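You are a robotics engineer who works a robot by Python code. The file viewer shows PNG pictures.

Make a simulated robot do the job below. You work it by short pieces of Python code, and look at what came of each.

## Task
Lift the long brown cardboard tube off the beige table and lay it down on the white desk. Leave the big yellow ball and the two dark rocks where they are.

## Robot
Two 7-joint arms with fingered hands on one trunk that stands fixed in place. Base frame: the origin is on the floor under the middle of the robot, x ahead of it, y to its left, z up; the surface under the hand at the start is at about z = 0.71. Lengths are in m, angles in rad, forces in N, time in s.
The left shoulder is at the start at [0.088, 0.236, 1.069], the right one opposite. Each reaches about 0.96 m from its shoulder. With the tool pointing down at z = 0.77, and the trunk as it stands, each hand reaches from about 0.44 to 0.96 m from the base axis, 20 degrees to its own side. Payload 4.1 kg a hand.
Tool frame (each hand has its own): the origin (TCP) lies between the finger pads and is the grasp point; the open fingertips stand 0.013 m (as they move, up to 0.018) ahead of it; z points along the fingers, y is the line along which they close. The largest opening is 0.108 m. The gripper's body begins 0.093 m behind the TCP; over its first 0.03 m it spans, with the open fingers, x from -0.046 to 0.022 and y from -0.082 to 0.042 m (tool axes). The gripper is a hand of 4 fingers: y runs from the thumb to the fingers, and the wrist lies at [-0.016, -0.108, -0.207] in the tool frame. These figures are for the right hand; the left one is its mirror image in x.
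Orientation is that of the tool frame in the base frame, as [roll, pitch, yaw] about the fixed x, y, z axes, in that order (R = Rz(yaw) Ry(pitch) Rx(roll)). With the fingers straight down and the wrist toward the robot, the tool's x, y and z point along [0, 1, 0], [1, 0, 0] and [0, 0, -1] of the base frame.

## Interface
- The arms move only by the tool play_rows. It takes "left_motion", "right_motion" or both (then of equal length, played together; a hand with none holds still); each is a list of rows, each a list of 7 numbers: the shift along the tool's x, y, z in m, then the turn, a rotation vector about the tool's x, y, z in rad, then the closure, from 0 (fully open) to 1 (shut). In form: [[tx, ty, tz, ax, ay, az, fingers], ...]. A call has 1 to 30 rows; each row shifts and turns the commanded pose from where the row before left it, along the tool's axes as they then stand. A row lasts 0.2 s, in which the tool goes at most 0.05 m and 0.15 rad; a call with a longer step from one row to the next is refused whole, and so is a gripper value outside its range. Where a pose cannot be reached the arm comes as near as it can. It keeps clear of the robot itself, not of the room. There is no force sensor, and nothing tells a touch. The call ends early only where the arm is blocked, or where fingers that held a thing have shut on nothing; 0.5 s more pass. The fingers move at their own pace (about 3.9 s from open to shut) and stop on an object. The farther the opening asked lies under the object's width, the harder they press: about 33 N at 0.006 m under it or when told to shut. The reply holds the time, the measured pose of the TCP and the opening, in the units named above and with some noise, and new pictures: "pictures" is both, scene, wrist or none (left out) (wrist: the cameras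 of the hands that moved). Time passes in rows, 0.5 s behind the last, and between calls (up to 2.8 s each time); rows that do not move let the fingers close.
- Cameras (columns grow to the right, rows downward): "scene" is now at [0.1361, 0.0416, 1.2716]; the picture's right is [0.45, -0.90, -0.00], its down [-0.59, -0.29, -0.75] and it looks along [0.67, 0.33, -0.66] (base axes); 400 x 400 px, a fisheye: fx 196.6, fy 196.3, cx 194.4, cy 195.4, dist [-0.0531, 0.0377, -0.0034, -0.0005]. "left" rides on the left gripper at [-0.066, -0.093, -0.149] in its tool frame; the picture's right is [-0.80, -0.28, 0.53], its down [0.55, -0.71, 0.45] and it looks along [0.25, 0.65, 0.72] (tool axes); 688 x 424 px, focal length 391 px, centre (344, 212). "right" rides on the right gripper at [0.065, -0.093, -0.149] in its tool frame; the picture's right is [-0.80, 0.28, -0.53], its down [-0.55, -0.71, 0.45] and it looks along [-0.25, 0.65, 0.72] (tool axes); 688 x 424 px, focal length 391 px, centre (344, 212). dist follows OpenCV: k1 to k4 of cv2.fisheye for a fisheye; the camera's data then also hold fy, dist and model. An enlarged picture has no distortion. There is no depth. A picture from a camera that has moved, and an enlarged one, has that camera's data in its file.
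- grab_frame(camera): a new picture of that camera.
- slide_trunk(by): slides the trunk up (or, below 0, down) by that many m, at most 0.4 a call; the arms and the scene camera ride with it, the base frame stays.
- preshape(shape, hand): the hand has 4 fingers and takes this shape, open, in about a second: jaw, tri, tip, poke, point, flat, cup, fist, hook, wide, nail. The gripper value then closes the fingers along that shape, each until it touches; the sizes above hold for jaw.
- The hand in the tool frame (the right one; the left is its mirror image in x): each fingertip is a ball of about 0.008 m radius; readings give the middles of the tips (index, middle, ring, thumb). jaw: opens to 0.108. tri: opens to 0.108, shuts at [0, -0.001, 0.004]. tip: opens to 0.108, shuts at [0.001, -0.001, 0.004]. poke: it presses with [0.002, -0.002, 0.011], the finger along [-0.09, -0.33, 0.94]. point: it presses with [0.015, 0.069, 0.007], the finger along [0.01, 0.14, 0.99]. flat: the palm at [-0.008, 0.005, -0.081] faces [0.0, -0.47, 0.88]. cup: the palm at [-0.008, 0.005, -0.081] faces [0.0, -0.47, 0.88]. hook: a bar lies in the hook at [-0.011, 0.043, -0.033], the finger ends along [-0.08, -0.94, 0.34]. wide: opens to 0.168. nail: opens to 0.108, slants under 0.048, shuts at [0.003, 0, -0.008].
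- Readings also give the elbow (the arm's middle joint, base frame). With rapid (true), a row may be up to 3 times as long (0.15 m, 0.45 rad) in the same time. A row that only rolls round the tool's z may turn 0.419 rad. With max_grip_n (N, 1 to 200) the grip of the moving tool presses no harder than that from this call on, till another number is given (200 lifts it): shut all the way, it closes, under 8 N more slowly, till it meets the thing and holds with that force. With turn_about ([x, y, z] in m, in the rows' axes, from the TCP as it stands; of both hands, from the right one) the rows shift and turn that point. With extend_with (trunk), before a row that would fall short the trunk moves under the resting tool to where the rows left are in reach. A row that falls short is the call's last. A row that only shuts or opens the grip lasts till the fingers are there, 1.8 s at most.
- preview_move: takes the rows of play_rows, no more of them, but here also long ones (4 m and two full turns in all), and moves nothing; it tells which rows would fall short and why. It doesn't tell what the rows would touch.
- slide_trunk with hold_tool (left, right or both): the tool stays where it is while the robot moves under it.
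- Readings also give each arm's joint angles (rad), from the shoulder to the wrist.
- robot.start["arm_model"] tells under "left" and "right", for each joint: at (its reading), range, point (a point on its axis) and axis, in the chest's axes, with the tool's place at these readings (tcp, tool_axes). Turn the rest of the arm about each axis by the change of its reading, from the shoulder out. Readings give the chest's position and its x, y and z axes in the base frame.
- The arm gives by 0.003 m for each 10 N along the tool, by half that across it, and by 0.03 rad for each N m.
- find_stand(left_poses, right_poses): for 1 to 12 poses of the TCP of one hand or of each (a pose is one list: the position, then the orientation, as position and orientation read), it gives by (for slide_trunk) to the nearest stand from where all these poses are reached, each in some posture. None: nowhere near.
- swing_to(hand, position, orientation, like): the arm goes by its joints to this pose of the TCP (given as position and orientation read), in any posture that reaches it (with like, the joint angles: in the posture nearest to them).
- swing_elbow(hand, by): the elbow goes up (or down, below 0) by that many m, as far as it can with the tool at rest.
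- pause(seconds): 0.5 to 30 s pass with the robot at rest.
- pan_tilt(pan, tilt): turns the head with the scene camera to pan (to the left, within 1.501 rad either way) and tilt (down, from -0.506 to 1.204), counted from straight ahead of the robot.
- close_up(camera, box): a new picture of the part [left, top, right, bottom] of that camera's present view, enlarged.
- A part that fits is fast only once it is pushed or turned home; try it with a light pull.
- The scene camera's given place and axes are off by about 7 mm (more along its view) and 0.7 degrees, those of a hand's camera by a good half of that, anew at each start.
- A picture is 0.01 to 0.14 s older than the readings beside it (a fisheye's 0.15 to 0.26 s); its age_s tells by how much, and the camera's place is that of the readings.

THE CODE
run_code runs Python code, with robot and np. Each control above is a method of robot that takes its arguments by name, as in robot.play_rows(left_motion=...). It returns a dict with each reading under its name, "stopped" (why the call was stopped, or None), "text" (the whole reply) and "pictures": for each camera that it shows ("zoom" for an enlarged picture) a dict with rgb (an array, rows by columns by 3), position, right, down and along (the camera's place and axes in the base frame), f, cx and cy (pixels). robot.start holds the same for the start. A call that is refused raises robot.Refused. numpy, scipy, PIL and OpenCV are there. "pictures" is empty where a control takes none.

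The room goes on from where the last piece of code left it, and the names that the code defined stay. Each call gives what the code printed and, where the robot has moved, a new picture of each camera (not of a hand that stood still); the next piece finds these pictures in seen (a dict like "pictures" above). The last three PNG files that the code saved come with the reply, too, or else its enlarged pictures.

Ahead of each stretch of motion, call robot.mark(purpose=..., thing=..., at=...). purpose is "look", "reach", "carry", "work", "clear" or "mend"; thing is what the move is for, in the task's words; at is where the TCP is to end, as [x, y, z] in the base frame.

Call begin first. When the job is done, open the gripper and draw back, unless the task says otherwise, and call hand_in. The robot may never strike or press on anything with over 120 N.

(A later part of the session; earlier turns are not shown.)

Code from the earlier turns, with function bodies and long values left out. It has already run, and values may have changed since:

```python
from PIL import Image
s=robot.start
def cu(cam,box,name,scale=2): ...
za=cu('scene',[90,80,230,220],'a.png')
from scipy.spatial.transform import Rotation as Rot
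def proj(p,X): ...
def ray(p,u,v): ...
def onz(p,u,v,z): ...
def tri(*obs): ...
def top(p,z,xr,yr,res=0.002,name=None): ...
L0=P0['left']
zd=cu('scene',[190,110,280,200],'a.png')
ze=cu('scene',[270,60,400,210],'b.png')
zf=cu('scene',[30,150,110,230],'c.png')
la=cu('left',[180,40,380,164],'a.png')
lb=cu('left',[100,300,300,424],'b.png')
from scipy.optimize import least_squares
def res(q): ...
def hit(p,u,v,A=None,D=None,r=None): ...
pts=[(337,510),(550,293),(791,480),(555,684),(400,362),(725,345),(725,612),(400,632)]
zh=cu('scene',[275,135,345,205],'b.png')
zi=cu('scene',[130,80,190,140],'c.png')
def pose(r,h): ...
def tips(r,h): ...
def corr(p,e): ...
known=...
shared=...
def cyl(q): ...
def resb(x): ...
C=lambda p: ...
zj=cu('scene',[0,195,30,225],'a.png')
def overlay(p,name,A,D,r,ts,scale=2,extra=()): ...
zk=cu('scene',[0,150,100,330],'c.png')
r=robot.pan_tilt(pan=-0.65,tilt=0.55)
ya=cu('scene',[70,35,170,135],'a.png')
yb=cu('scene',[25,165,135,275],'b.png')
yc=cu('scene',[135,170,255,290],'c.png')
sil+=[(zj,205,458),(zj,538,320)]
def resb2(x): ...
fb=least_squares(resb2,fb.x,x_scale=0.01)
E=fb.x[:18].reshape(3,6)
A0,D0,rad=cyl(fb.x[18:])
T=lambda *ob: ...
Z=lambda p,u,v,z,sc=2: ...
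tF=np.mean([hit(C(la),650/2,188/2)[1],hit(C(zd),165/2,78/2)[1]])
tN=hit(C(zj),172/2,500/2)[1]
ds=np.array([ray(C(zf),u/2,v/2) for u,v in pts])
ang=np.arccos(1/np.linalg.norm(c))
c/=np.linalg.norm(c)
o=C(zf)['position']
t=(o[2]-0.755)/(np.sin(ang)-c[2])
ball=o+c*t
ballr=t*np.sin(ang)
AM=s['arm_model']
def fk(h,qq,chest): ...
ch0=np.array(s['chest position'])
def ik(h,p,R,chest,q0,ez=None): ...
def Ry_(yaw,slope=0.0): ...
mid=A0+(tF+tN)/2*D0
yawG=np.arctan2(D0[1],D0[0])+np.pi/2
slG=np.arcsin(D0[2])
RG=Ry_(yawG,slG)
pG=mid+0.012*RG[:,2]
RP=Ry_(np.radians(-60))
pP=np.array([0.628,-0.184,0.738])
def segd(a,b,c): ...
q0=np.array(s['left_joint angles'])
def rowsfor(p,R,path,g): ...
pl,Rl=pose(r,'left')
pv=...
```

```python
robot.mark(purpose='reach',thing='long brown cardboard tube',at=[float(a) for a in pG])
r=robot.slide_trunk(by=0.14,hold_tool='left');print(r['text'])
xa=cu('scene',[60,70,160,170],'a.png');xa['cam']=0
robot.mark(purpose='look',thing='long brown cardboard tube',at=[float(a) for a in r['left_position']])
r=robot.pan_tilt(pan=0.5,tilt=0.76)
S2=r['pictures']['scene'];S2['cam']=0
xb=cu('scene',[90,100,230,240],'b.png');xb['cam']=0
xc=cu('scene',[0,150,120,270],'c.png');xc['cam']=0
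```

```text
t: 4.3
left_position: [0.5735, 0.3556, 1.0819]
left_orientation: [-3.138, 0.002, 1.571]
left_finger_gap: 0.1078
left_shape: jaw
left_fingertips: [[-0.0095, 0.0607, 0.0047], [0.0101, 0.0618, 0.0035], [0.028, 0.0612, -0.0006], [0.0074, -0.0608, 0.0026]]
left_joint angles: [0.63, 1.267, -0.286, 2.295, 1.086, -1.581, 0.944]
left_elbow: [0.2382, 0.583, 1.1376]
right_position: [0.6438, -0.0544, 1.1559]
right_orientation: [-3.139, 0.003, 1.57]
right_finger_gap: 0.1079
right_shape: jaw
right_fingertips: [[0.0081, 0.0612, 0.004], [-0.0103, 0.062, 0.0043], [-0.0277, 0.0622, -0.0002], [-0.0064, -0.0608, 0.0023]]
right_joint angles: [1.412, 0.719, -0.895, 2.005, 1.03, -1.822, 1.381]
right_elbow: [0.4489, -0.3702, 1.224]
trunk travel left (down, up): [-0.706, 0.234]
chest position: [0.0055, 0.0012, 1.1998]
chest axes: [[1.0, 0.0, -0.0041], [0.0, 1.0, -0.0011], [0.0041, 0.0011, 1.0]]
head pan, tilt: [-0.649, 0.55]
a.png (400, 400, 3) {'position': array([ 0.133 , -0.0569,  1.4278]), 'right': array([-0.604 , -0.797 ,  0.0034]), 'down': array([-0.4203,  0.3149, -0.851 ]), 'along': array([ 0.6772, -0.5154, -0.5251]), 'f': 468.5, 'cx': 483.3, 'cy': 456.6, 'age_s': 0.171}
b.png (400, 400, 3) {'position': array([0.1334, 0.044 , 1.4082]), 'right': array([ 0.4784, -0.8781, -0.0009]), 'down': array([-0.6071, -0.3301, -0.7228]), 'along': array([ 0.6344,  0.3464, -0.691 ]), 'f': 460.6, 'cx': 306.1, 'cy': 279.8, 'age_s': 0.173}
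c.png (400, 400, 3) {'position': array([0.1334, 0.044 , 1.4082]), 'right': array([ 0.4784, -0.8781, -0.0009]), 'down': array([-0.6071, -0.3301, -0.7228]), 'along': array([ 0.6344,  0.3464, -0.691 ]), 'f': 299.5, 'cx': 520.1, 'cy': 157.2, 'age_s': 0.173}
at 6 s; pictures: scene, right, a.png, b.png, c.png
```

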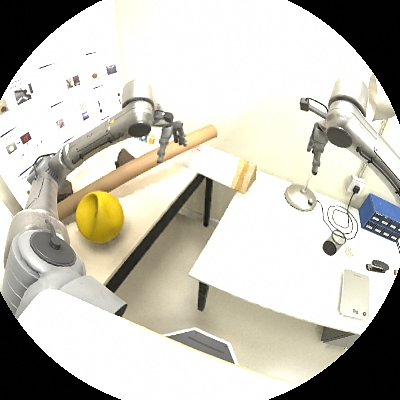

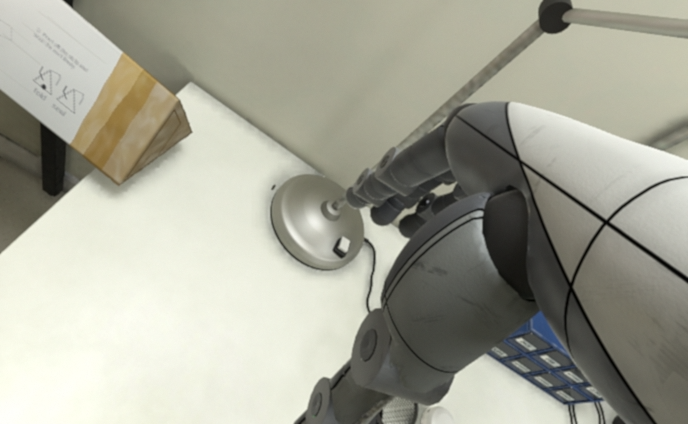

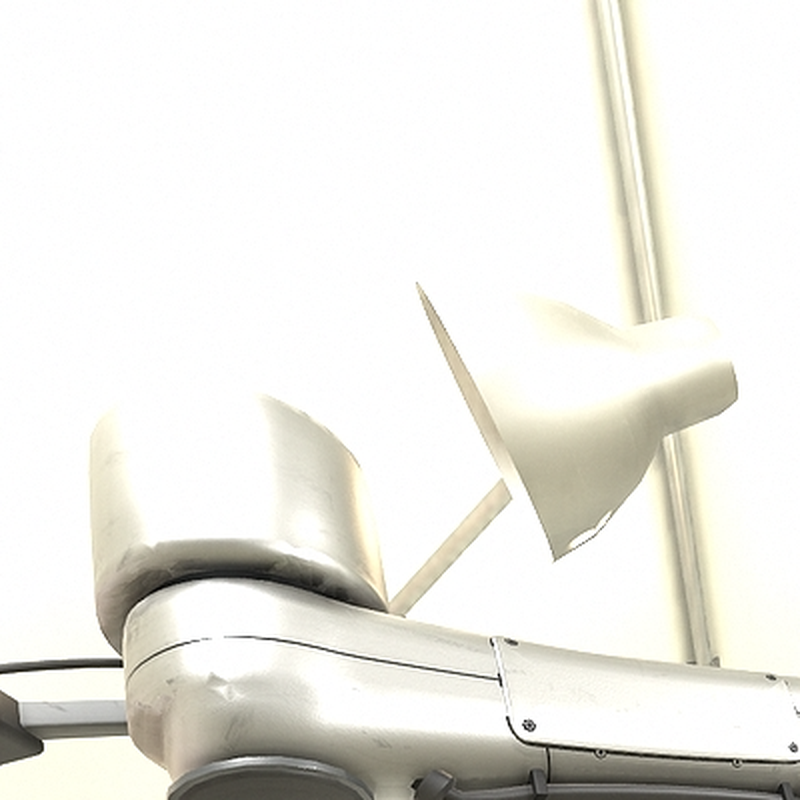

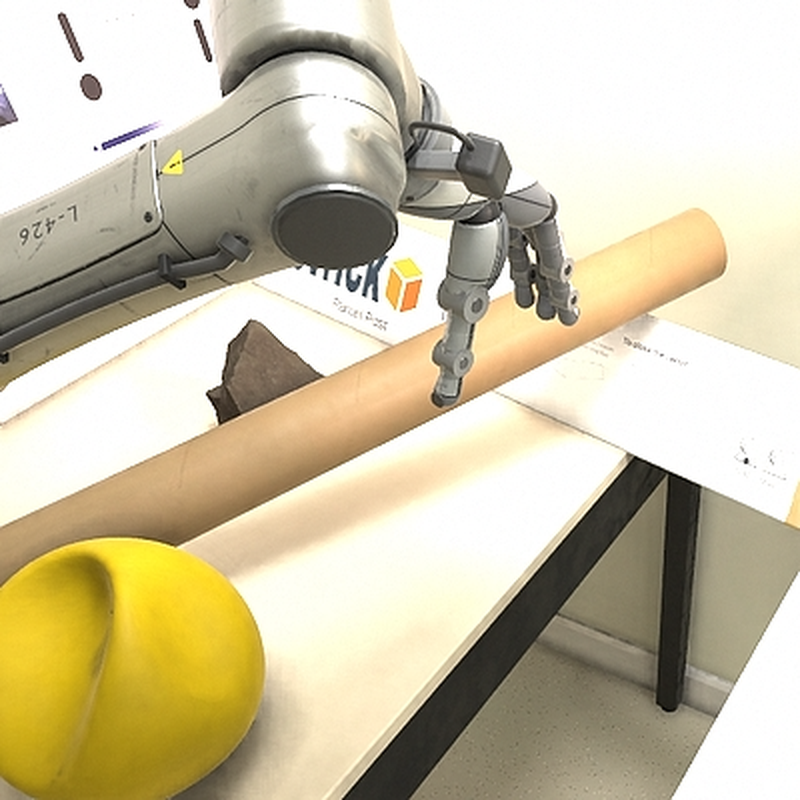

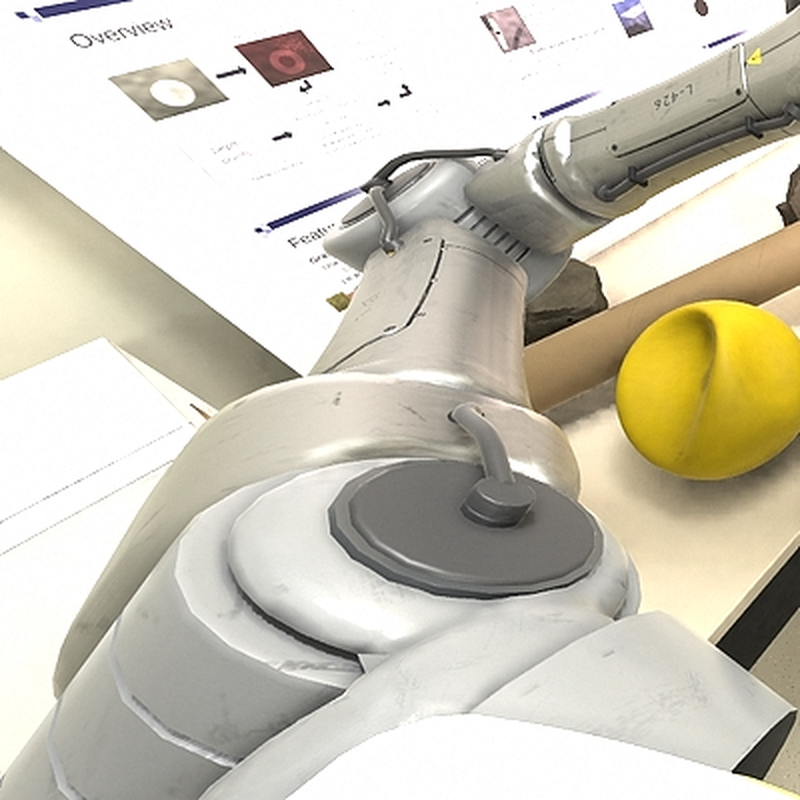

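```python
R1=seen['right'];R1['cam']=2
sil+=[(xb,2,527),(xb,160,453),(xb,320,379),(xb,420,333),(xb,600,250),(xb,685,210),(xb,190,541),(xb,400,435),(xb,560,354),(xb,712,277),(xc,528,348),(xc,780,231),(xc,548,411)]
tl2=tips(r,'left');known+=[(xb,569,314,tl2[0]),(xb,447,393,tl2[3])]
shared[4].append((xb,746,461))
fb=least_squares(resb2,fb.x,x_scale=0.01)
E=fb.x[:18].reshape(3,6);print(np.round(E,4));print(fb.x[18:]);print(np.abs(fb.fun).max(),np.round(fb.fun[-16:],1))
print('sd',np.sqrt(np.diag(np.linalg.inv(fb.jac.T@fb.jac)))[18:])
A0,D0,rad=cyl(fb.x[18:])
for ob in shared: print(T(*ob)[0])
tF=np.mean([hit(C(la),650/2,188/2)[1],hit(C(zd),165/2,78/2)[1]]);tN=hit(C(zj),172/2,500/2)[1]
mid=A0+(tF+tN)/2*D0
print('ends',tF,tN,tF-tN,A0+tF*D0,A0+tN*D0,'mid',mid,D0)
print('lamp rim top',T((ya,337,235),(xa,417,283)),'bottom',T((ya,472,546),(xa,555,561)),'back',T((ya,643,402),(xa,737,398)))
print('box corner',T((zk,50,100),(xc,103,338)))
print('rock tip',T((za,203,378),(lb,105,600),(xb,253,320)))
print('rock left',T((za,158,457),(xb,207,391)))
print('rock2',[Z(xc,u,v,z) for u,v,z in [(607,303,0.77),(590,266,0.83)]])
print('lamp base',[Z(R1,u,v,0.712,1) for u,v in [(271,213),(280,245),(300,264),(328,271),(355,259)]],'wall',[Z(R1,u,v,0.711,1) for u,v in [(191,82),(315,170)]])
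```

```text
[[ 0.0022  0.0022  0.004  -0.0043  0.0052  0.0024]
 [ 0.0036  0.     -0.0083  0.0044  0.002  -0.0066]
 [ 0.0004  0.0003  0.0025  0.0022  0.0025  0.0011]]
[ 0.65145067  0.87638575 -0.50659762  0.14615453  0.04006233]
2.689077855406251 [ 0.8  0.9 -0.4  0.3  0.2 -0.  -0.3  0.3  0.5 -0.4 -1.5 -2.7 -1.8 -1.6
  0.5  1.5]
sd [0.00247913 0.00161297 0.00533805 0.00332872 0.00020779]
[0.84810682 0.14456139 0.75786664]
[0.92434738 0.13252546 0.89181718]
[1.00468539 0.12169898 0.75595469]
[ 1.04234297 -0.04535502  0.70775456]
[0.89080142 0.28556727 0.79804411]
ends 0.5160020323524412 -0.5749167273541164 1.0909187597065575 [1.056442   0.42021824 0.94309681] [0.0914436  0.90908414 0.80205792] mid [0.5739428  0.66465119 0.87257737] [ 0.88457403 -0.4481231   0.1292845 ]
lamp rim top (array([ 0.78291952, -0.19301974,  1.44349017]), [0.0007853079704564709, 0.0007853079704565107]) bottom (array([ 0.7841424, -0.2306483,  1.2985447]), [0.0008605695642746051, 0.000860569564274654]) back (array([ 0.77023637, -0.36210283,  1.38570827]), [0.0003024993237678621, 0.00030249932376800705])
box corner (array([0.05796973, 1.06685049, 0.96915915]), [0.0009233642194283055, 0.00092336421942826])
rock tip (array([0.76054728, 0.83355982, 0.88379513]), [0.00017905826739672556, 0.0012062852105653415, 0.001033775924746006])
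rock left (array([0.70993318, 0.88366965, 0.80319359]), [0.00041805839837245906, 0.0004180583983723596])
rock2 [array([0.418, 0.958, 0.77 ]), array([0.431, 0.97 , 0.83 ])]
lamp base [array([ 0.985, -0.066,  0.712]), array([ 0.937, -0.108,  0.712]), array([ 0.925, -0.157,  0.712]), array([ 0.945, -0.212,  0.712]), array([ 1.004, -0.257,  0.712])] wall [array([1.145, 0.195, 0.711]), array([ 1.144, -0.102,  0.711])]
at 6 s; pictures: none, as the robot has not moved
```

```python
from scipy.spatial.transform import Slerp
from math import comb
def bez(P,u):
    P=np.array(P,float);n=len(P)-1;return sum(comb(n,i)*u**i*(1-u)**(n-i)*P[i] for i in range(n+1))
def timed(fn,n=None,vmax=0.04,wmax=0.11,ramp=(3,3)):
    us=np.linspace(0,1,400);ps=[fn(u) for u in us]
    c=np.r_[0,np.cumsum([max(np.linalg.norm(b[0]-a[0])/vmax,Rot.from_matrix(a[1].T@b[1]).magnitude()/wmax)+1e-9 for a,b in zip(ps,ps[1:])])]
    def prof(n): 
        i=np.arange(n);return np.minimum(1,np.minimum((i+1)/(ramp[0]+1),(n-i)/(ramp[1]+1)))
    if n is None:
        n=1
        while prof(n).sum()<c[-1]:n+=1
    w=np.cumsum(prof(n));w=w/w[-1]*c[-1]
    return [fn(float(np.clip(np.interp(a,c,us),0,1))) for a in w]
def curve(P,Ra,Rb,ru=lambda u:u):
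    sl=Slerp([0,1],Rot.from_matrix([Ra,Rb]));return lambda u:(bez(P,u),sl(float(np.clip(ru(u),0,1))).as_matrix())
yawG=np.arctan2(D0[1],D0[0])+np.pi/2;slG=np.arcsin(D0[2]);RG=Ry_(yawG,slG)
mid=mid-0.002*D0
pG=mid+0.012*RG[:,2];pre=pG-0.095*RG[:,2]
pl,Rl=pose(r,'left');pr,Rr=pose(r,'right')
park=np.array([0.50,-0.55,1.165])
PR=timed(curve([pr,[0.56,-0.2,1.155],park],Rr,Ry_(np.radians(-35))))
PL=timed(curve([pl,[0.565,0.56,1.08],pre-0.08*RG[:,2],pre],Rl,RG,lambda u:1-(1-u)**1.6),n=len(PR))
rl=rowsfor(pl,Rl,PL,0);rr=rowsfor(pr,Rr,PR,0)
print(len(rl),np.abs(np.array(rl)).max(0),pre,pG)
print(robot.preview_move(left_motion=rl,right_motion=rr)['text'])
```

```text
16 [0.02969053 0.01531032 0.02087259 0.0060465  0.00929712 0.08781305
 0.        ] [0.56260129 0.67039677 0.95462223] [0.5735576  0.66484633 0.86041951]
every row is in reach
left fingertips at the last pose, as now bent (base frame): [[0.597, 0.72, 0.954], [0.58, 0.729, 0.951], [0.564, 0.738, 0.953], [0.527, 0.618, 0.953]]
right fingertips at the last pose, as now bent (base frame): [[0.555, -0.579, 1.16], [0.545, -0.595, 1.16], [0.534, -0.61, 1.164], [0.446, -0.522, 1.162]]
at 6 s; pictures: scene
```

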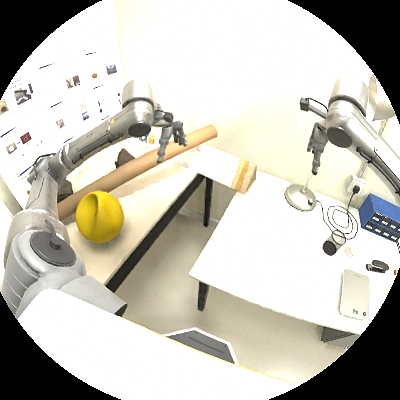

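```python
robot.mark(purpose='reach',thing='long brown cardboard tube',at=[float(a) for a in pG])
r=robot.play_rows(left_motion=rl,right_motion=rr,pictures='both');print(r['text'])
L1=r['pictures']['left'];L1['cam']=1
Image.fromarray(L1['rgb']).resize((1376,848),Image.LANCZOS).save('a.png')
overlay(L1,'b.png',A0,D0,rad,np.arange(-0.15,0.5,0.05))
wb=cu('scene',[85,130,165,210],'c.png');wb['cam']=0
```

```text
t: 10.4
left_position: [0.5609, 0.6709, 0.9575]
left_orientation: [3.142, 0.129, 2.67]
left_finger_gap: 0.1078
left_shape: jaw
left_fingertips: [[-0.0095, 0.0607, 0.0047], [0.0101, 0.0618, 0.0035], [0.028, 0.0612, -0.0006], [0.0074, -0.0608, 0.0026]]
left_joint angles: [0.148, 1.265, -0.075, 1.792, 0.679, -1.461, 1.417]
left_elbow: [0.1373, 0.6036, 1.0866]
right_position: [0.4995, -0.5506, 1.164]
right_orientation: [3.138, -0.002, 0.965]
right_finger_gap: 0.1079
right_shape: jaw
right_fingertips: [[0.0081, 0.0612, 0.004], [-0.0103, 0.062, 0.0043], [-0.0277, 0.0622, -0.0002], [-0.0064, -0.0608, 0.0023]]
right_joint angles: [0.981, 2.04, -0.876, 2.213, 1.358, -1.199, 1.26]
right_elbow: [0.063, -0.591, 1.3601]
left joints allow a turn about the tool's z of: [2.793, -1.92]
right joints allow a turn about the tool's z of: [0.873, -2.618]
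trunk travel left (down, up): [-0.706, 0.234]
chest position: [0.0025, 0.0002, 1.1981]
chest axes: [[1.0, 0.0, -0.0023], [0.0, 1.0, -0.0003], [0.0023, 0.0003, 1.0]]
head pan, tilt: [0.499, 0.759]
c.png (400, 400, 3) {'position': array([0.1309, 0.0427, 1.4085]), 'right': array([ 0.4785, -0.8781, -0.0009]), 'down': array([-0.6058, -0.3294, -0.7242]), 'along': array([ 0.6356,  0.3471, -0.6896]), 'f': 779.2, 'cx': 517.8, 'cy': 322.0, 'age_s': 0.188}
at 10 s; pictures: scene, right, left, a.png, b.png, c.png
```

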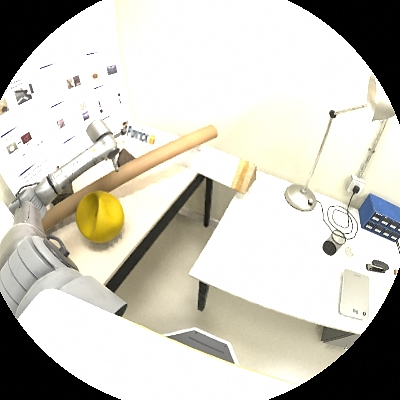

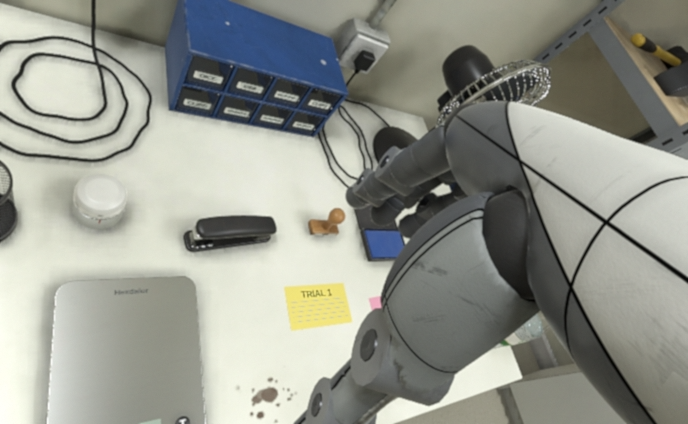

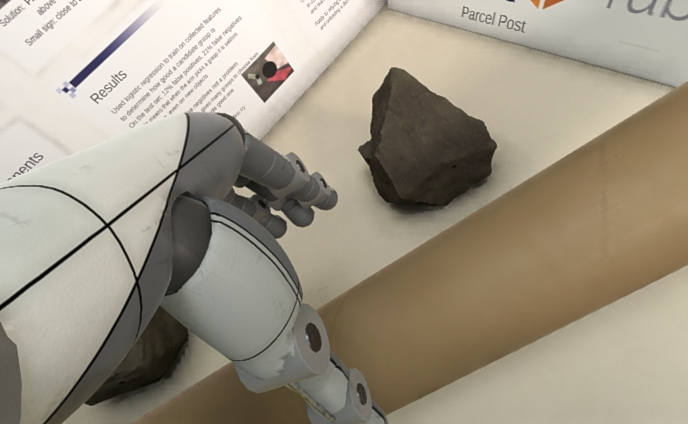

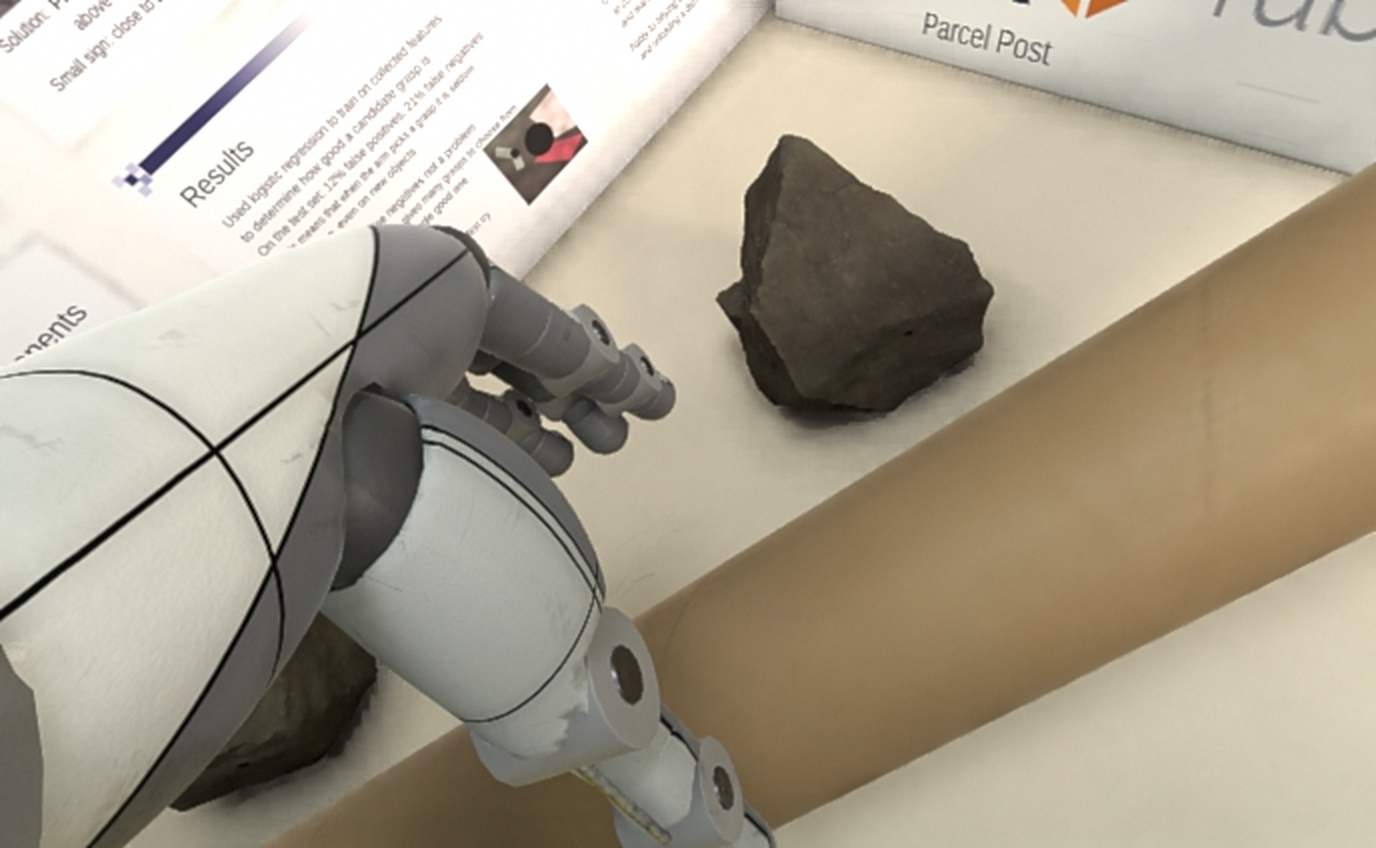

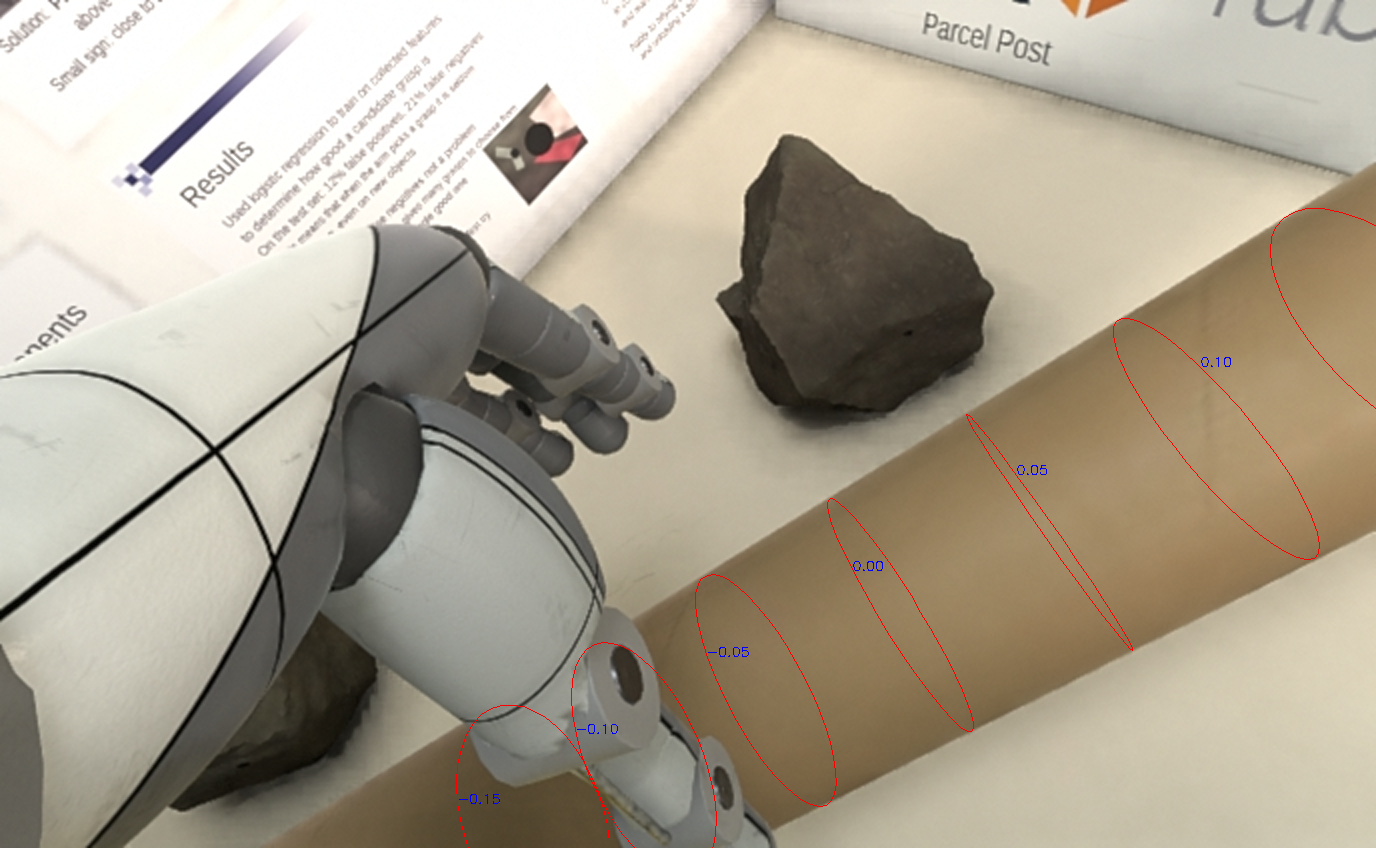

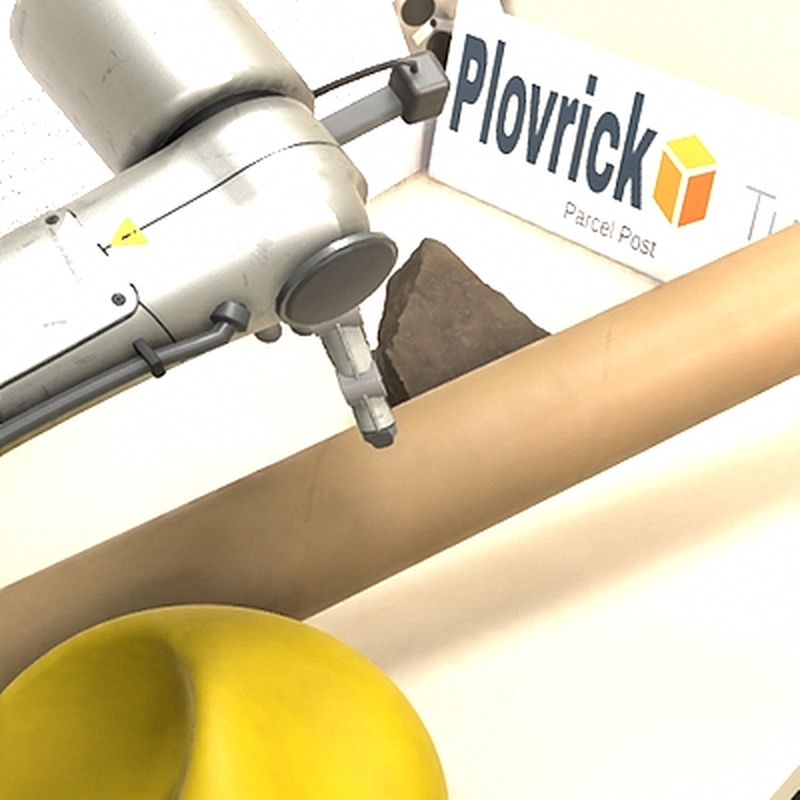

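```python
p0,R0m=pose(s,'left')
for nm,ob in (('thumb distal',((zi,347,554),(L0,723,788))),('thumb prox',((zi,374,392),(L0,627,676))),('index distal',((zi,621,464),(L0,648,367))),('index mid',((zi,604,373),(L0,600,331)))):
    X,e=T(*ob);print(nm,np.round(R0m.T@(X-p0),4),e)
pm,Rm=pose(r,'left');print('mid in tool',Rm.T@(mid-pm),Rm.T@D0)
ch=np.array(r['chest position']);qq,e=ik('left',pG,RG,ch,np.array(r['left_joint angles']));J=fk('left',qq,ch)[2]
print(J[3],J[5],segd(J[3],J[5],ball)-ballr)
```

```text
thumb distal [-0.0041 -0.0553 -0.0199] [6.022143255445884e-06, 6.022143255391312e-06]
thumb prox [-0.0113 -0.0454 -0.0551] [0.00010986146966086175, 0.00010986146966066082]
index distal [-0.0166  0.0554 -0.0128] [0.00036976577205420093, 0.00036976577205419394]
index mid [-0.0177  0.0478 -0.0385] [0.0001923929426071591, 0.000192392942607098]
mid in tool [-0.00141321  0.00038844  0.08607807] [-9.99996257e-01  2.65812210e-03 -6.48931574e-04]
[0.14654762 0.57836195 1.03683871] [0.48648003 0.58761576 1.06358503] 0.09651250320140833
at 10 s; pictures: none, as the robot has not moved
```

```python
robot.mark(purpose='reach',thing='long brown cardboard tube',at=[float(a) for a in pG])
rows=[[0,0,d,0,0,0,0] for d in (0.014,0.024,0.024,0.019,0.011,0.004)]+[[0,0,0,0,0,0,1]]
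r=robot.play_rows(left_motion=rows,max_grip_n=30,pictures='both');print(r['text'])
cmdp=pre+0.096*RG[:,2];cmdR=RG
L2=r['pictures']['left'];L2['cam']=1
overlay(L2,'b.png',A0,D0,rad,np.arange(-0.05,0.2,0.05))
wb=cu('scene',[70,130,170,230],'c.png');wb['cam']=0
```

```text
t: 14.7
left_position: [0.5722, 0.6649, 0.8601]
left_orientation: [-3.14, 0.128, 2.669]
left_finger_gap: 0.0627
left_shape: jaw
left_fingertips: [[-0.0092, 0.0433, 0.0045], [0.0103, 0.0441, 0.0039], [0.0272, 0.0447, -0.0002], [0.0042, -0.0419, 0.002]]
left_joint angles: [0.15, 1.138, -0.201, 1.681, 0.529, -1.328, 1.447]
left_elbow: [0.1423, 0.5821, 1.0406]
right_position: [0.5009, -0.5508, 1.1639]
right_orientation: [3.138, 0.0, 0.965]
right_finger_gap: 0.1079
right_shape: jaw
right_fingertips: [[0.0081, 0.0612, 0.004], [-0.0103, 0.062, 0.0043], [-0.0277, 0.0622, -0.0002], [-0.0064, -0.0608, 0.0023]]
right_joint angles: [0.983, 2.04, -0.876, 2.211, 1.36, -1.201, 1.258]
right_elbow: [0.0641, -0.589, 1.3603]
left joints allow a turn about the tool's z of: [1.047, -2.094]
trunk travel left (down, up): [-0.706, 0.234]
chest position: [0.0042, 0.0005, 1.1983]
chest axes: [[1.0, 0.0, -0.0029], [0.0, 1.0, -0.0007], [0.0029, 0.0007, 1.0]]
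head pan, tilt: [0.499, 0.759]
c.png (400, 400, 3) {'position': array([0.1317, 0.0432, 1.408 ]), 'right': array([ 4.786e-01, -8.781e-01, -8.000e-04]), 'down': array([-0.6062, -0.3298, -0.7237]), 'along': array([ 0.6352,  0.3468, -0.6901]), 'f': 602.9, 'cx': 475.4, 'cy': 261.2, 'age_s': 0.169}
at 15 s; pictures: scene, left, b.png, c.png
```

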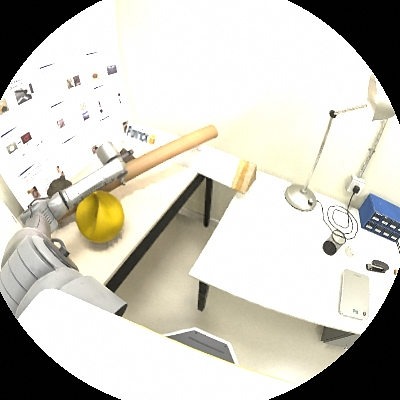

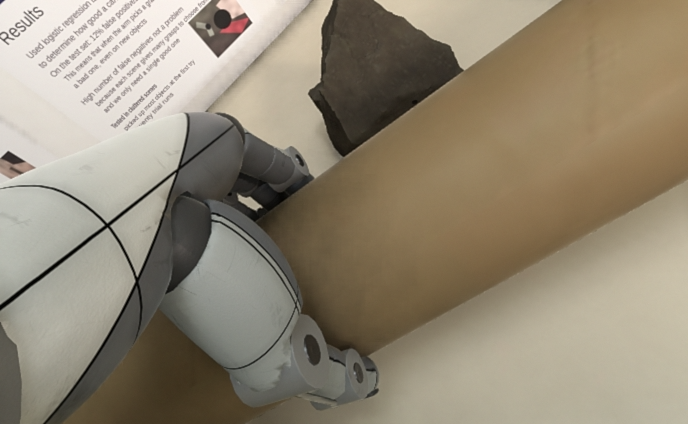

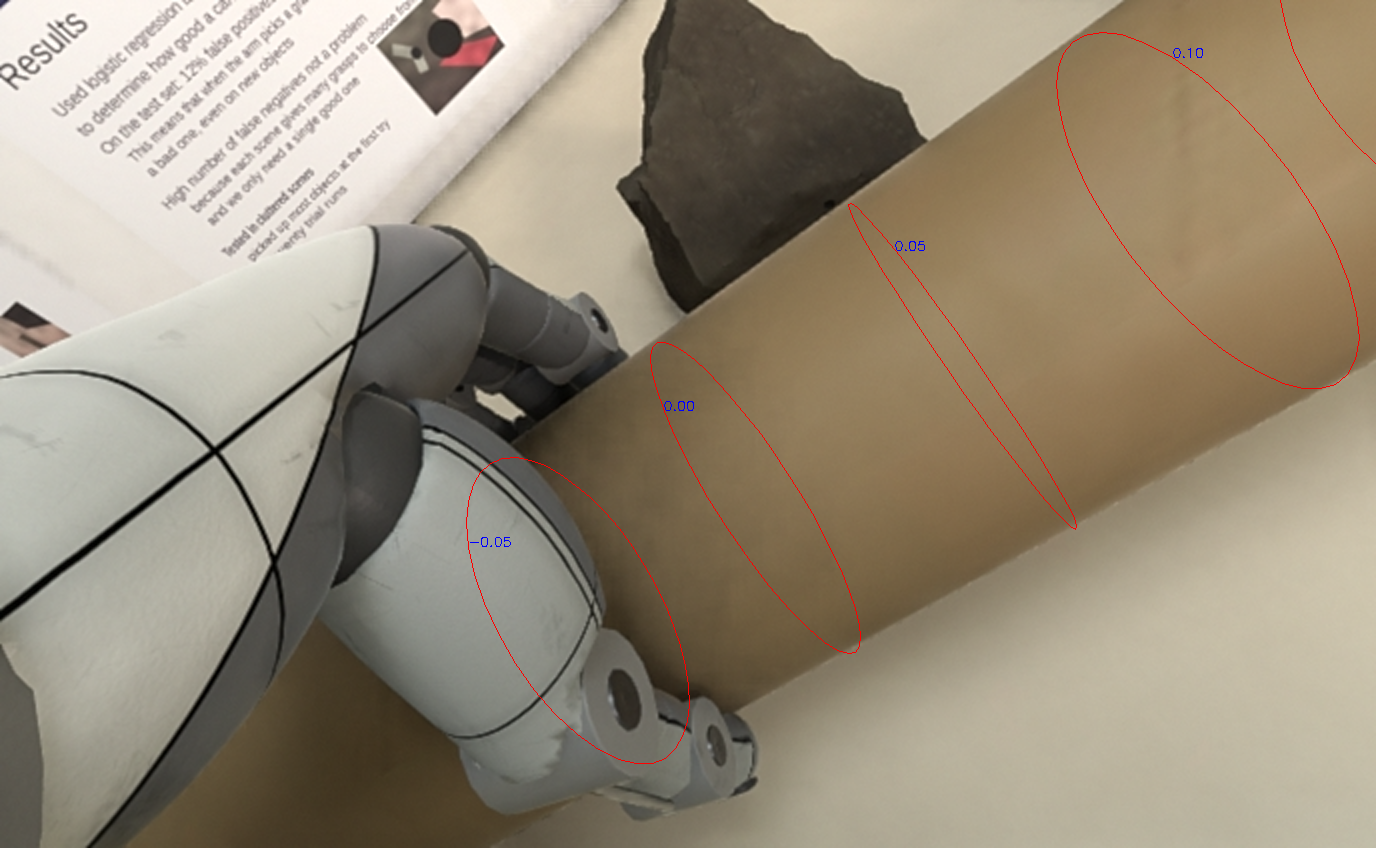

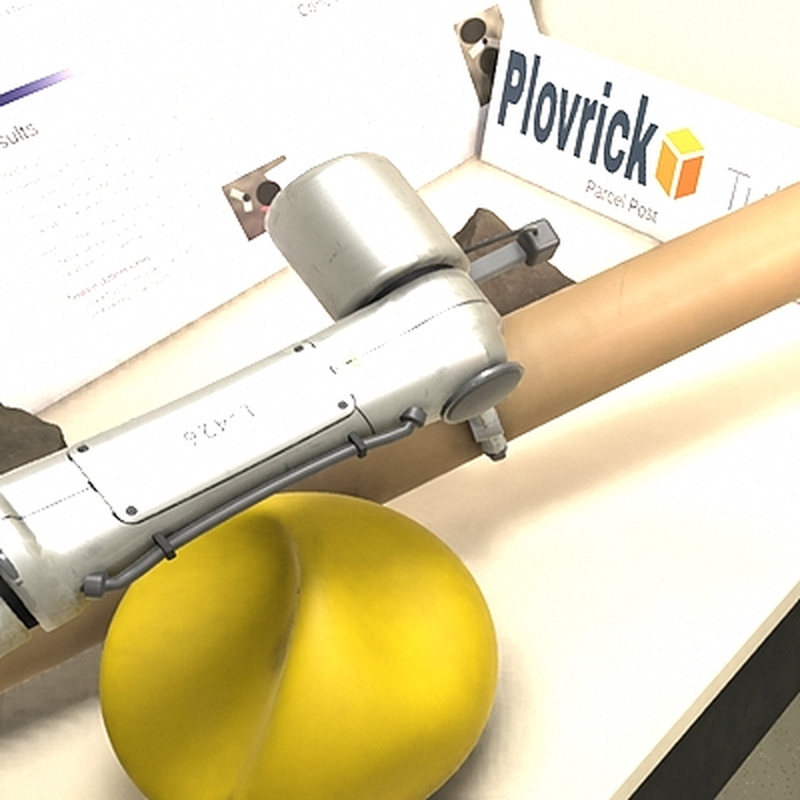

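```python
robot.mark(purpose='carry',thing='long brown cardboard tube',at=[0.625,-0.185,0.738])
p1=cmdp+np.array([0.02,-0.011,0.11]);R1m=Ry_(yawG,np.radians(4))
path=timed(curve([cmdp,p1],cmdR,R1m,lambda u:u*u),vmax=0.022,ramp=(3,2))
rows=rowsfor(cmdp,cmdR,path,1);print(len(rows))
r=robot.play_rows(left_motion=rows,pictures='both');print(r['text'])
cmdp,cmdR=path[-1]
pm,Rm=pose(r,'left')
L3=r['pictures']['left'];L3['cam']=1
cT=np.array([0,0,-0.012])
overlay(L3,'b.png',pm+Rm@cT,-Rm[:,0],rad,np.arange(0,0.2,0.05))
wb=cu('scene',[0,60,230,290],'c.png');wb['cam']=0
wc=cu('scene',[120,70,240,190],'a.png');wc['cam']=0
overlay(wc,'a.png',pm+Rm@cT,-Rm[:,0],rad,[0.2,0.3,0.4,0.547])
```

```text
8
t: 17.6
left_position: [0.5912, 0.6522, 0.9703]
left_orientation: [3.139, 0.072, 2.672]
left_finger_gap: 0.0623
left_shape: jaw
left_fingertips: [[-0.0092, 0.0433, 0.0045], [0.0089, 0.0438, 0.0036], [0.0272, 0.0447, -0.0002], [0.0042, -0.0419, 0.002]]
left_joint angles: [0.33, 1.234, -0.197, 1.733, 0.656, -1.564, 1.393]
left_elbow: [0.182, 0.5901, 1.089]
right_position: [0.5007, -0.5507, 1.1641]
right_orientation: [3.138, 0.0, 0.965]
right_finger_gap: 0.1079
right_shape: jaw
right_fingertips: [[0.0081, 0.0612, 0.004], [-0.0103, 0.062, 0.0043], [-0.0277, 0.0622, -0.0002], [-0.0064, -0.0608, 0.0023]]
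right_joint angles: [0.981, 2.042, -0.878, 2.215, 1.358, -1.196, 1.262]
right_elbow: [0.066, -0.589, 1.3595]
left joints allow a turn about the tool's z of: [2.618, -2.094]
trunk travel left (down, up): [-0.706, 0.234]
chest position: [0.0038, 0.0005, 1.2007]
chest axes: [[1.0, 0.0, -0.0031], [0.0, 1.0, -0.0008], [0.0031, 0.0008, 1.0]]
head pan, tilt: [0.499, 0.759]
c.png (400, 400, 3) {'position': array([0.132 , 0.0433, 1.4091]), 'right': array([ 4.785e-01, -8.781e-01, -8.000e-04]), 'down': array([-0.6064, -0.3298, -0.7235]), 'along': array([ 0.6351,  0.3467, -0.6903]), 'f': 131.4, 'cx': 281.7, 'cy': 281.7, 'age_s': 0.184}
a.png (400, 400, 3) {'position': array([0.132 , 0.0433, 1.4091]), 'right': array([ 4.785e-01, -8.781e-01, -8.000e-04]), 'down': array([-0.6064, -0.3298, -0.7235]), 'along': array([ 0.6351,  0.3467, -0.6903]), 'f': 509.7, 'cx': 250.4, 'cy': 413.8, 'age_s': 0.184}
at 18 s; pictures: scene, left, b.png, c.png, a.png
```

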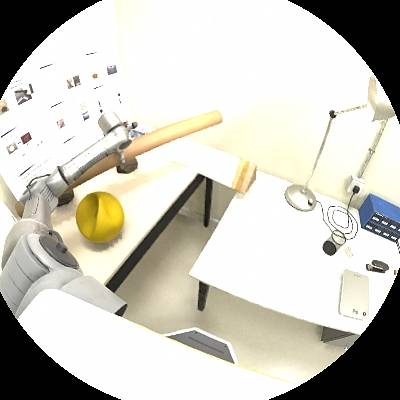

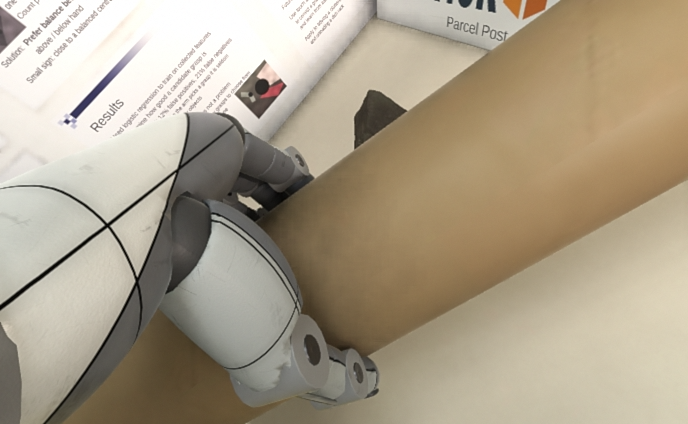

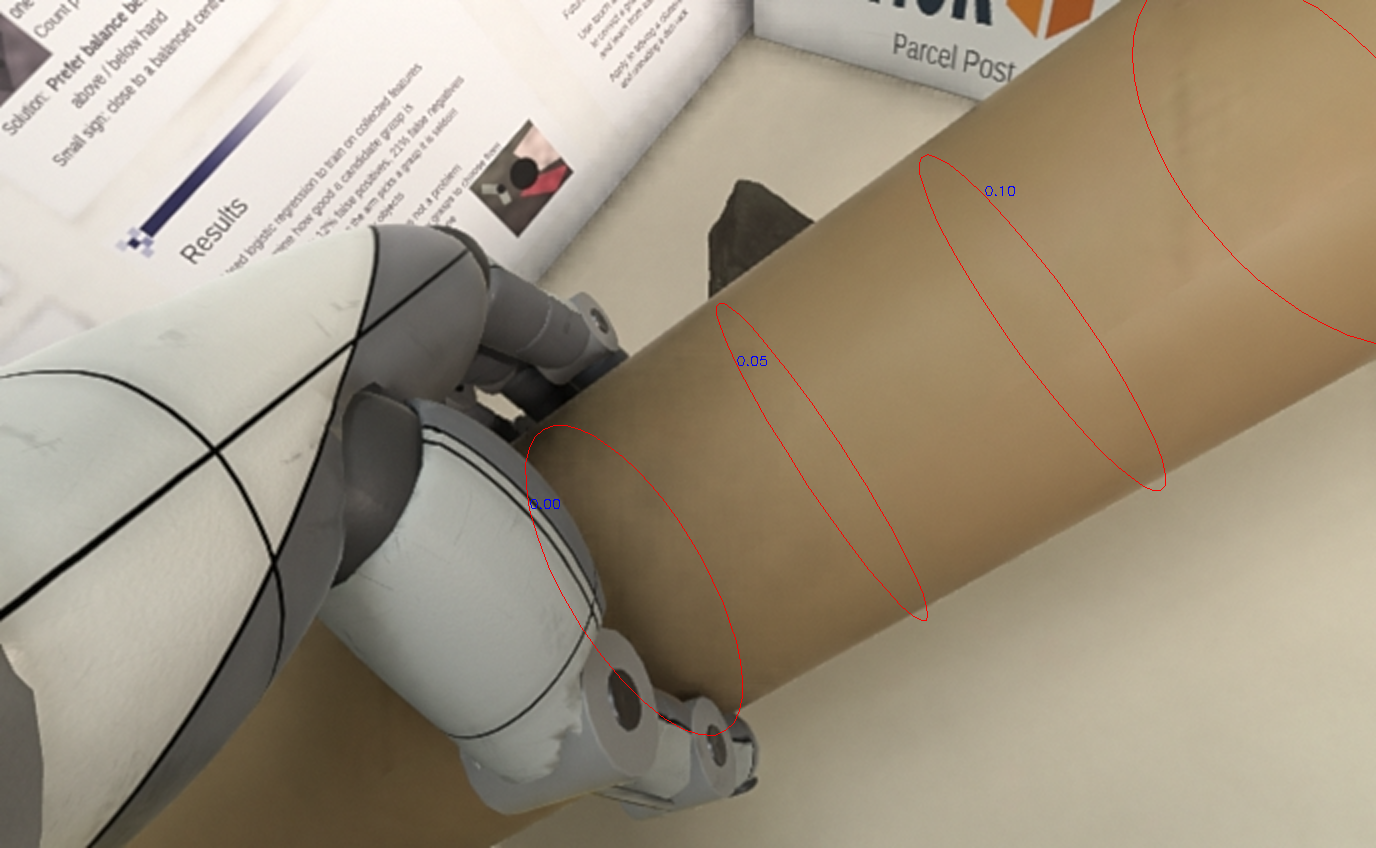

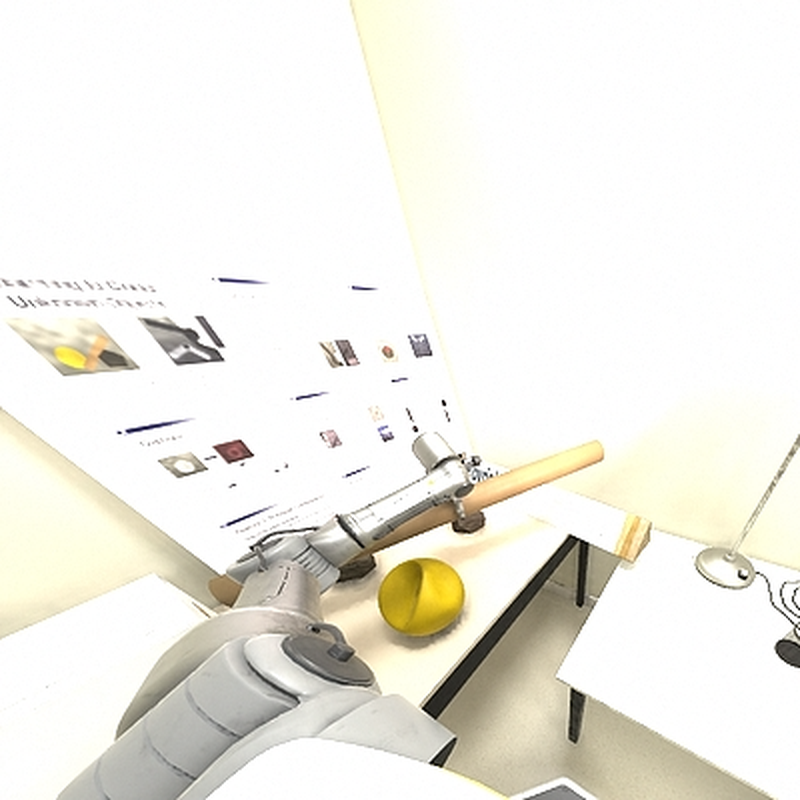

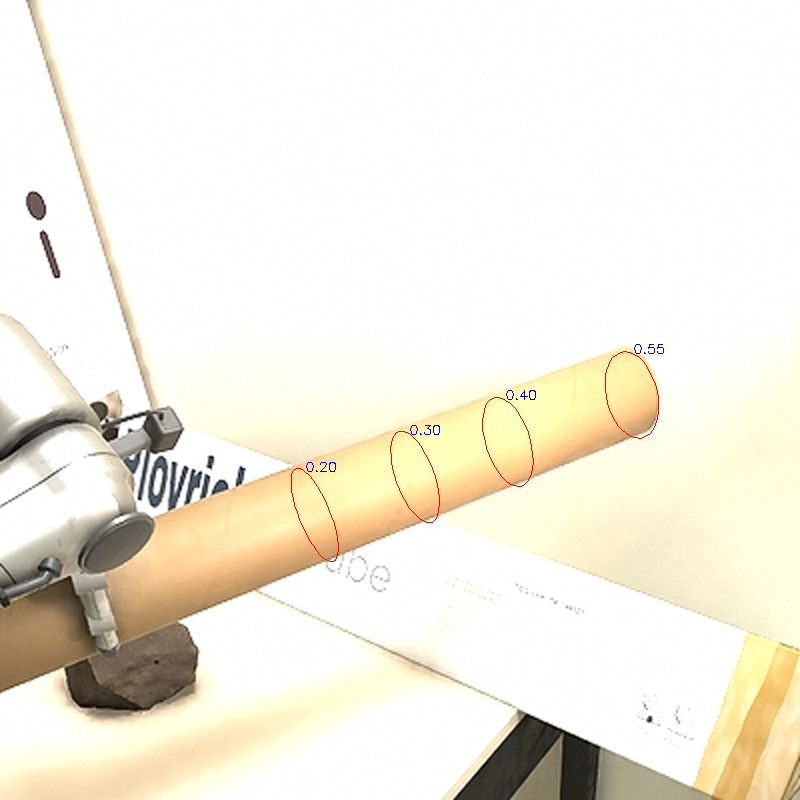

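```python
wd=cu('scene',[0,180,50,230],'a.png');wd['cam']=0
overlay(wd,'a.png',pm+Rm@cT,-Rm[:,0],rad,[-0.45,-0.543])
# lamp base circle
lp=np.array([Z(R1,u,v,0.712,1) for u,v in [(271,213),(280,245),(300,264),(328,271)]]+[Z(yb,u,v,0.709) for u,v in [(562,338),(585,357),(620,362),(680,351),(730,320)]])[:,:2]
fc=least_squares(lambda x:np.linalg.norm(lp-x[:2],axis=1)-x[2],[1.03,-0.15,0.1]);print('lamp',fc.x,np.round(fc.fun,3))
cf,ct,cr=[T(*ob)[0] for ob in shared[:3]]
cdir=np.array([0.155,0.988,0])
carton=np.array([a+(b-a)*u+cdir*t for a,b in ((cf,ct),(ct,cr)) for u in np.linspace(0,1,12) for t in np.linspace(0,0.97,80)])
an=np.linspace(0,2*np.pi,60)
lampb=np.array([[fc.x[0]+rr_*np.cos(a),fc.x[1]+rr_*np.sin(a),z] for a in an for rr_,z in ((fc.x[2],0.73),(0.06,0.745))]+[[fc.x[0],fc.x[1],z] for z in np.linspace(0.75,1.15,40)])
cup=np.array([[0.757+0.045*np.cos(a),-0.355+0.045*np.sin(a),z] for a in an for z in (0.72,0.76,0.82)])
scale=np.array([[x,-0.44,0.73] for x in np.linspace(0.445,0.66,20)])
def clear(p,R):
    c=p+R@cT;d=-R[:,0];a=c-0.543*d;b=c+0.547*d
    def m(Pn):
        t=np.clip((Pn-a)@(b-a)/((b-a)@(b-a)),0,1);return np.linalg.norm(a+t[:,None]*(b-a)-Pn,axis=1).min()-rad
    return dict(ball=m(ball[None])-ballr,carton=m(carton),lamp=m(lampb),cup=m(cup),scale=m(scale),wall=1.145-max(a[0],b[0])-rad*np.sqrt(1-d[0]**2),poster=1.11-max(a[1],b[1])-rad*np.sqrt(1-d[1]**2),rock=m(np.array([[0.76,0.835,0.885]])),body=m(np.array([[0,0,c[2]]]))-0.25)
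RP=Ry_(np.radians(-60));pP=np.array([0.620,-0.188,0.737]);pO=pP+[-0.006,-0.004,0.225]
fn=curve([cmdp,[0.66,0.55,1.015],[0.68,0.0,1.02],pO],cmdR,RP)
def fn2(u):
    p,_=fn(u);w=(cmdp[1]-p[1])/(cmdp[1]-pO[1]);return p,Ry_(yawG+(np.radians(-60)-yawG)*w,np.radians(4)*max(0,1-w/0.3)**2)
path=timed(fn2,vmax=0.04,wmax=0.095,ramp=(5,5));print(len(path))
cl=[clear(*a) for a in path];print({k:round(min(c[k] for c in cl),3) for k in cl[0]});print({k:round(v,3) for k,v in clear(pP,RP).items()})
rows=rowsfor(cmdp,cmdR,path,1)
print(robot.preview_move(left_motion=rows+rowsfor(*path[-1],[(pP,RP)],1))['text'])
```

```text
a.png (400, 400, 3) {'position': array([0.132 , 0.0433, 1.4091]), 'right': array([ 4.785e-01, -8.781e-01, -8.000e-04]), 'down': array([-0.6064, -0.3298, -0.7235]), 'along': array([ 0.6351,  0.3467, -0.6903]), 'f': 582.9, 'cx': 941.6, 'cy': 152.6, 'age_s': 0.184}
lamp [ 1.02632527 -0.1535667   0.09997987] [-0.003  0.     0.001  0.     0.002  0.     0.     0.    -0.001]
28
{'ball': np.float64(0.07), 'carton': np.float64(0.059), 'lamp': np.float64(0.11), 'cup': np.float64(0.161), 'scale': np.float64(0.237), 'wall': np.float64(0.041), 'poster': np.float64(0.167), 'rock': np.float64(0.138), 'body': np.float64(0.183)}
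{'ball': np.float64(0.664), 'carton': np.float64(0.036), 'lamp': np.float64(0.036), 'cup': np.float64(0.128), 'scale': np.float64(0.092), 'wall': np.float64(0.035), 'poster': np.float64(0.992), 'rock': np.float64(0.792), 'body': np.float64(0.183)}
every row is in reach
left fingertips at the last pose, as now bent (base frame): [[0.632, -0.23, 0.733], [0.649, -0.222, 0.733], [0.665, -0.214, 0.737], [0.602, -0.151, 0.734]]
at 18 s; pictures: scene, a.png
```

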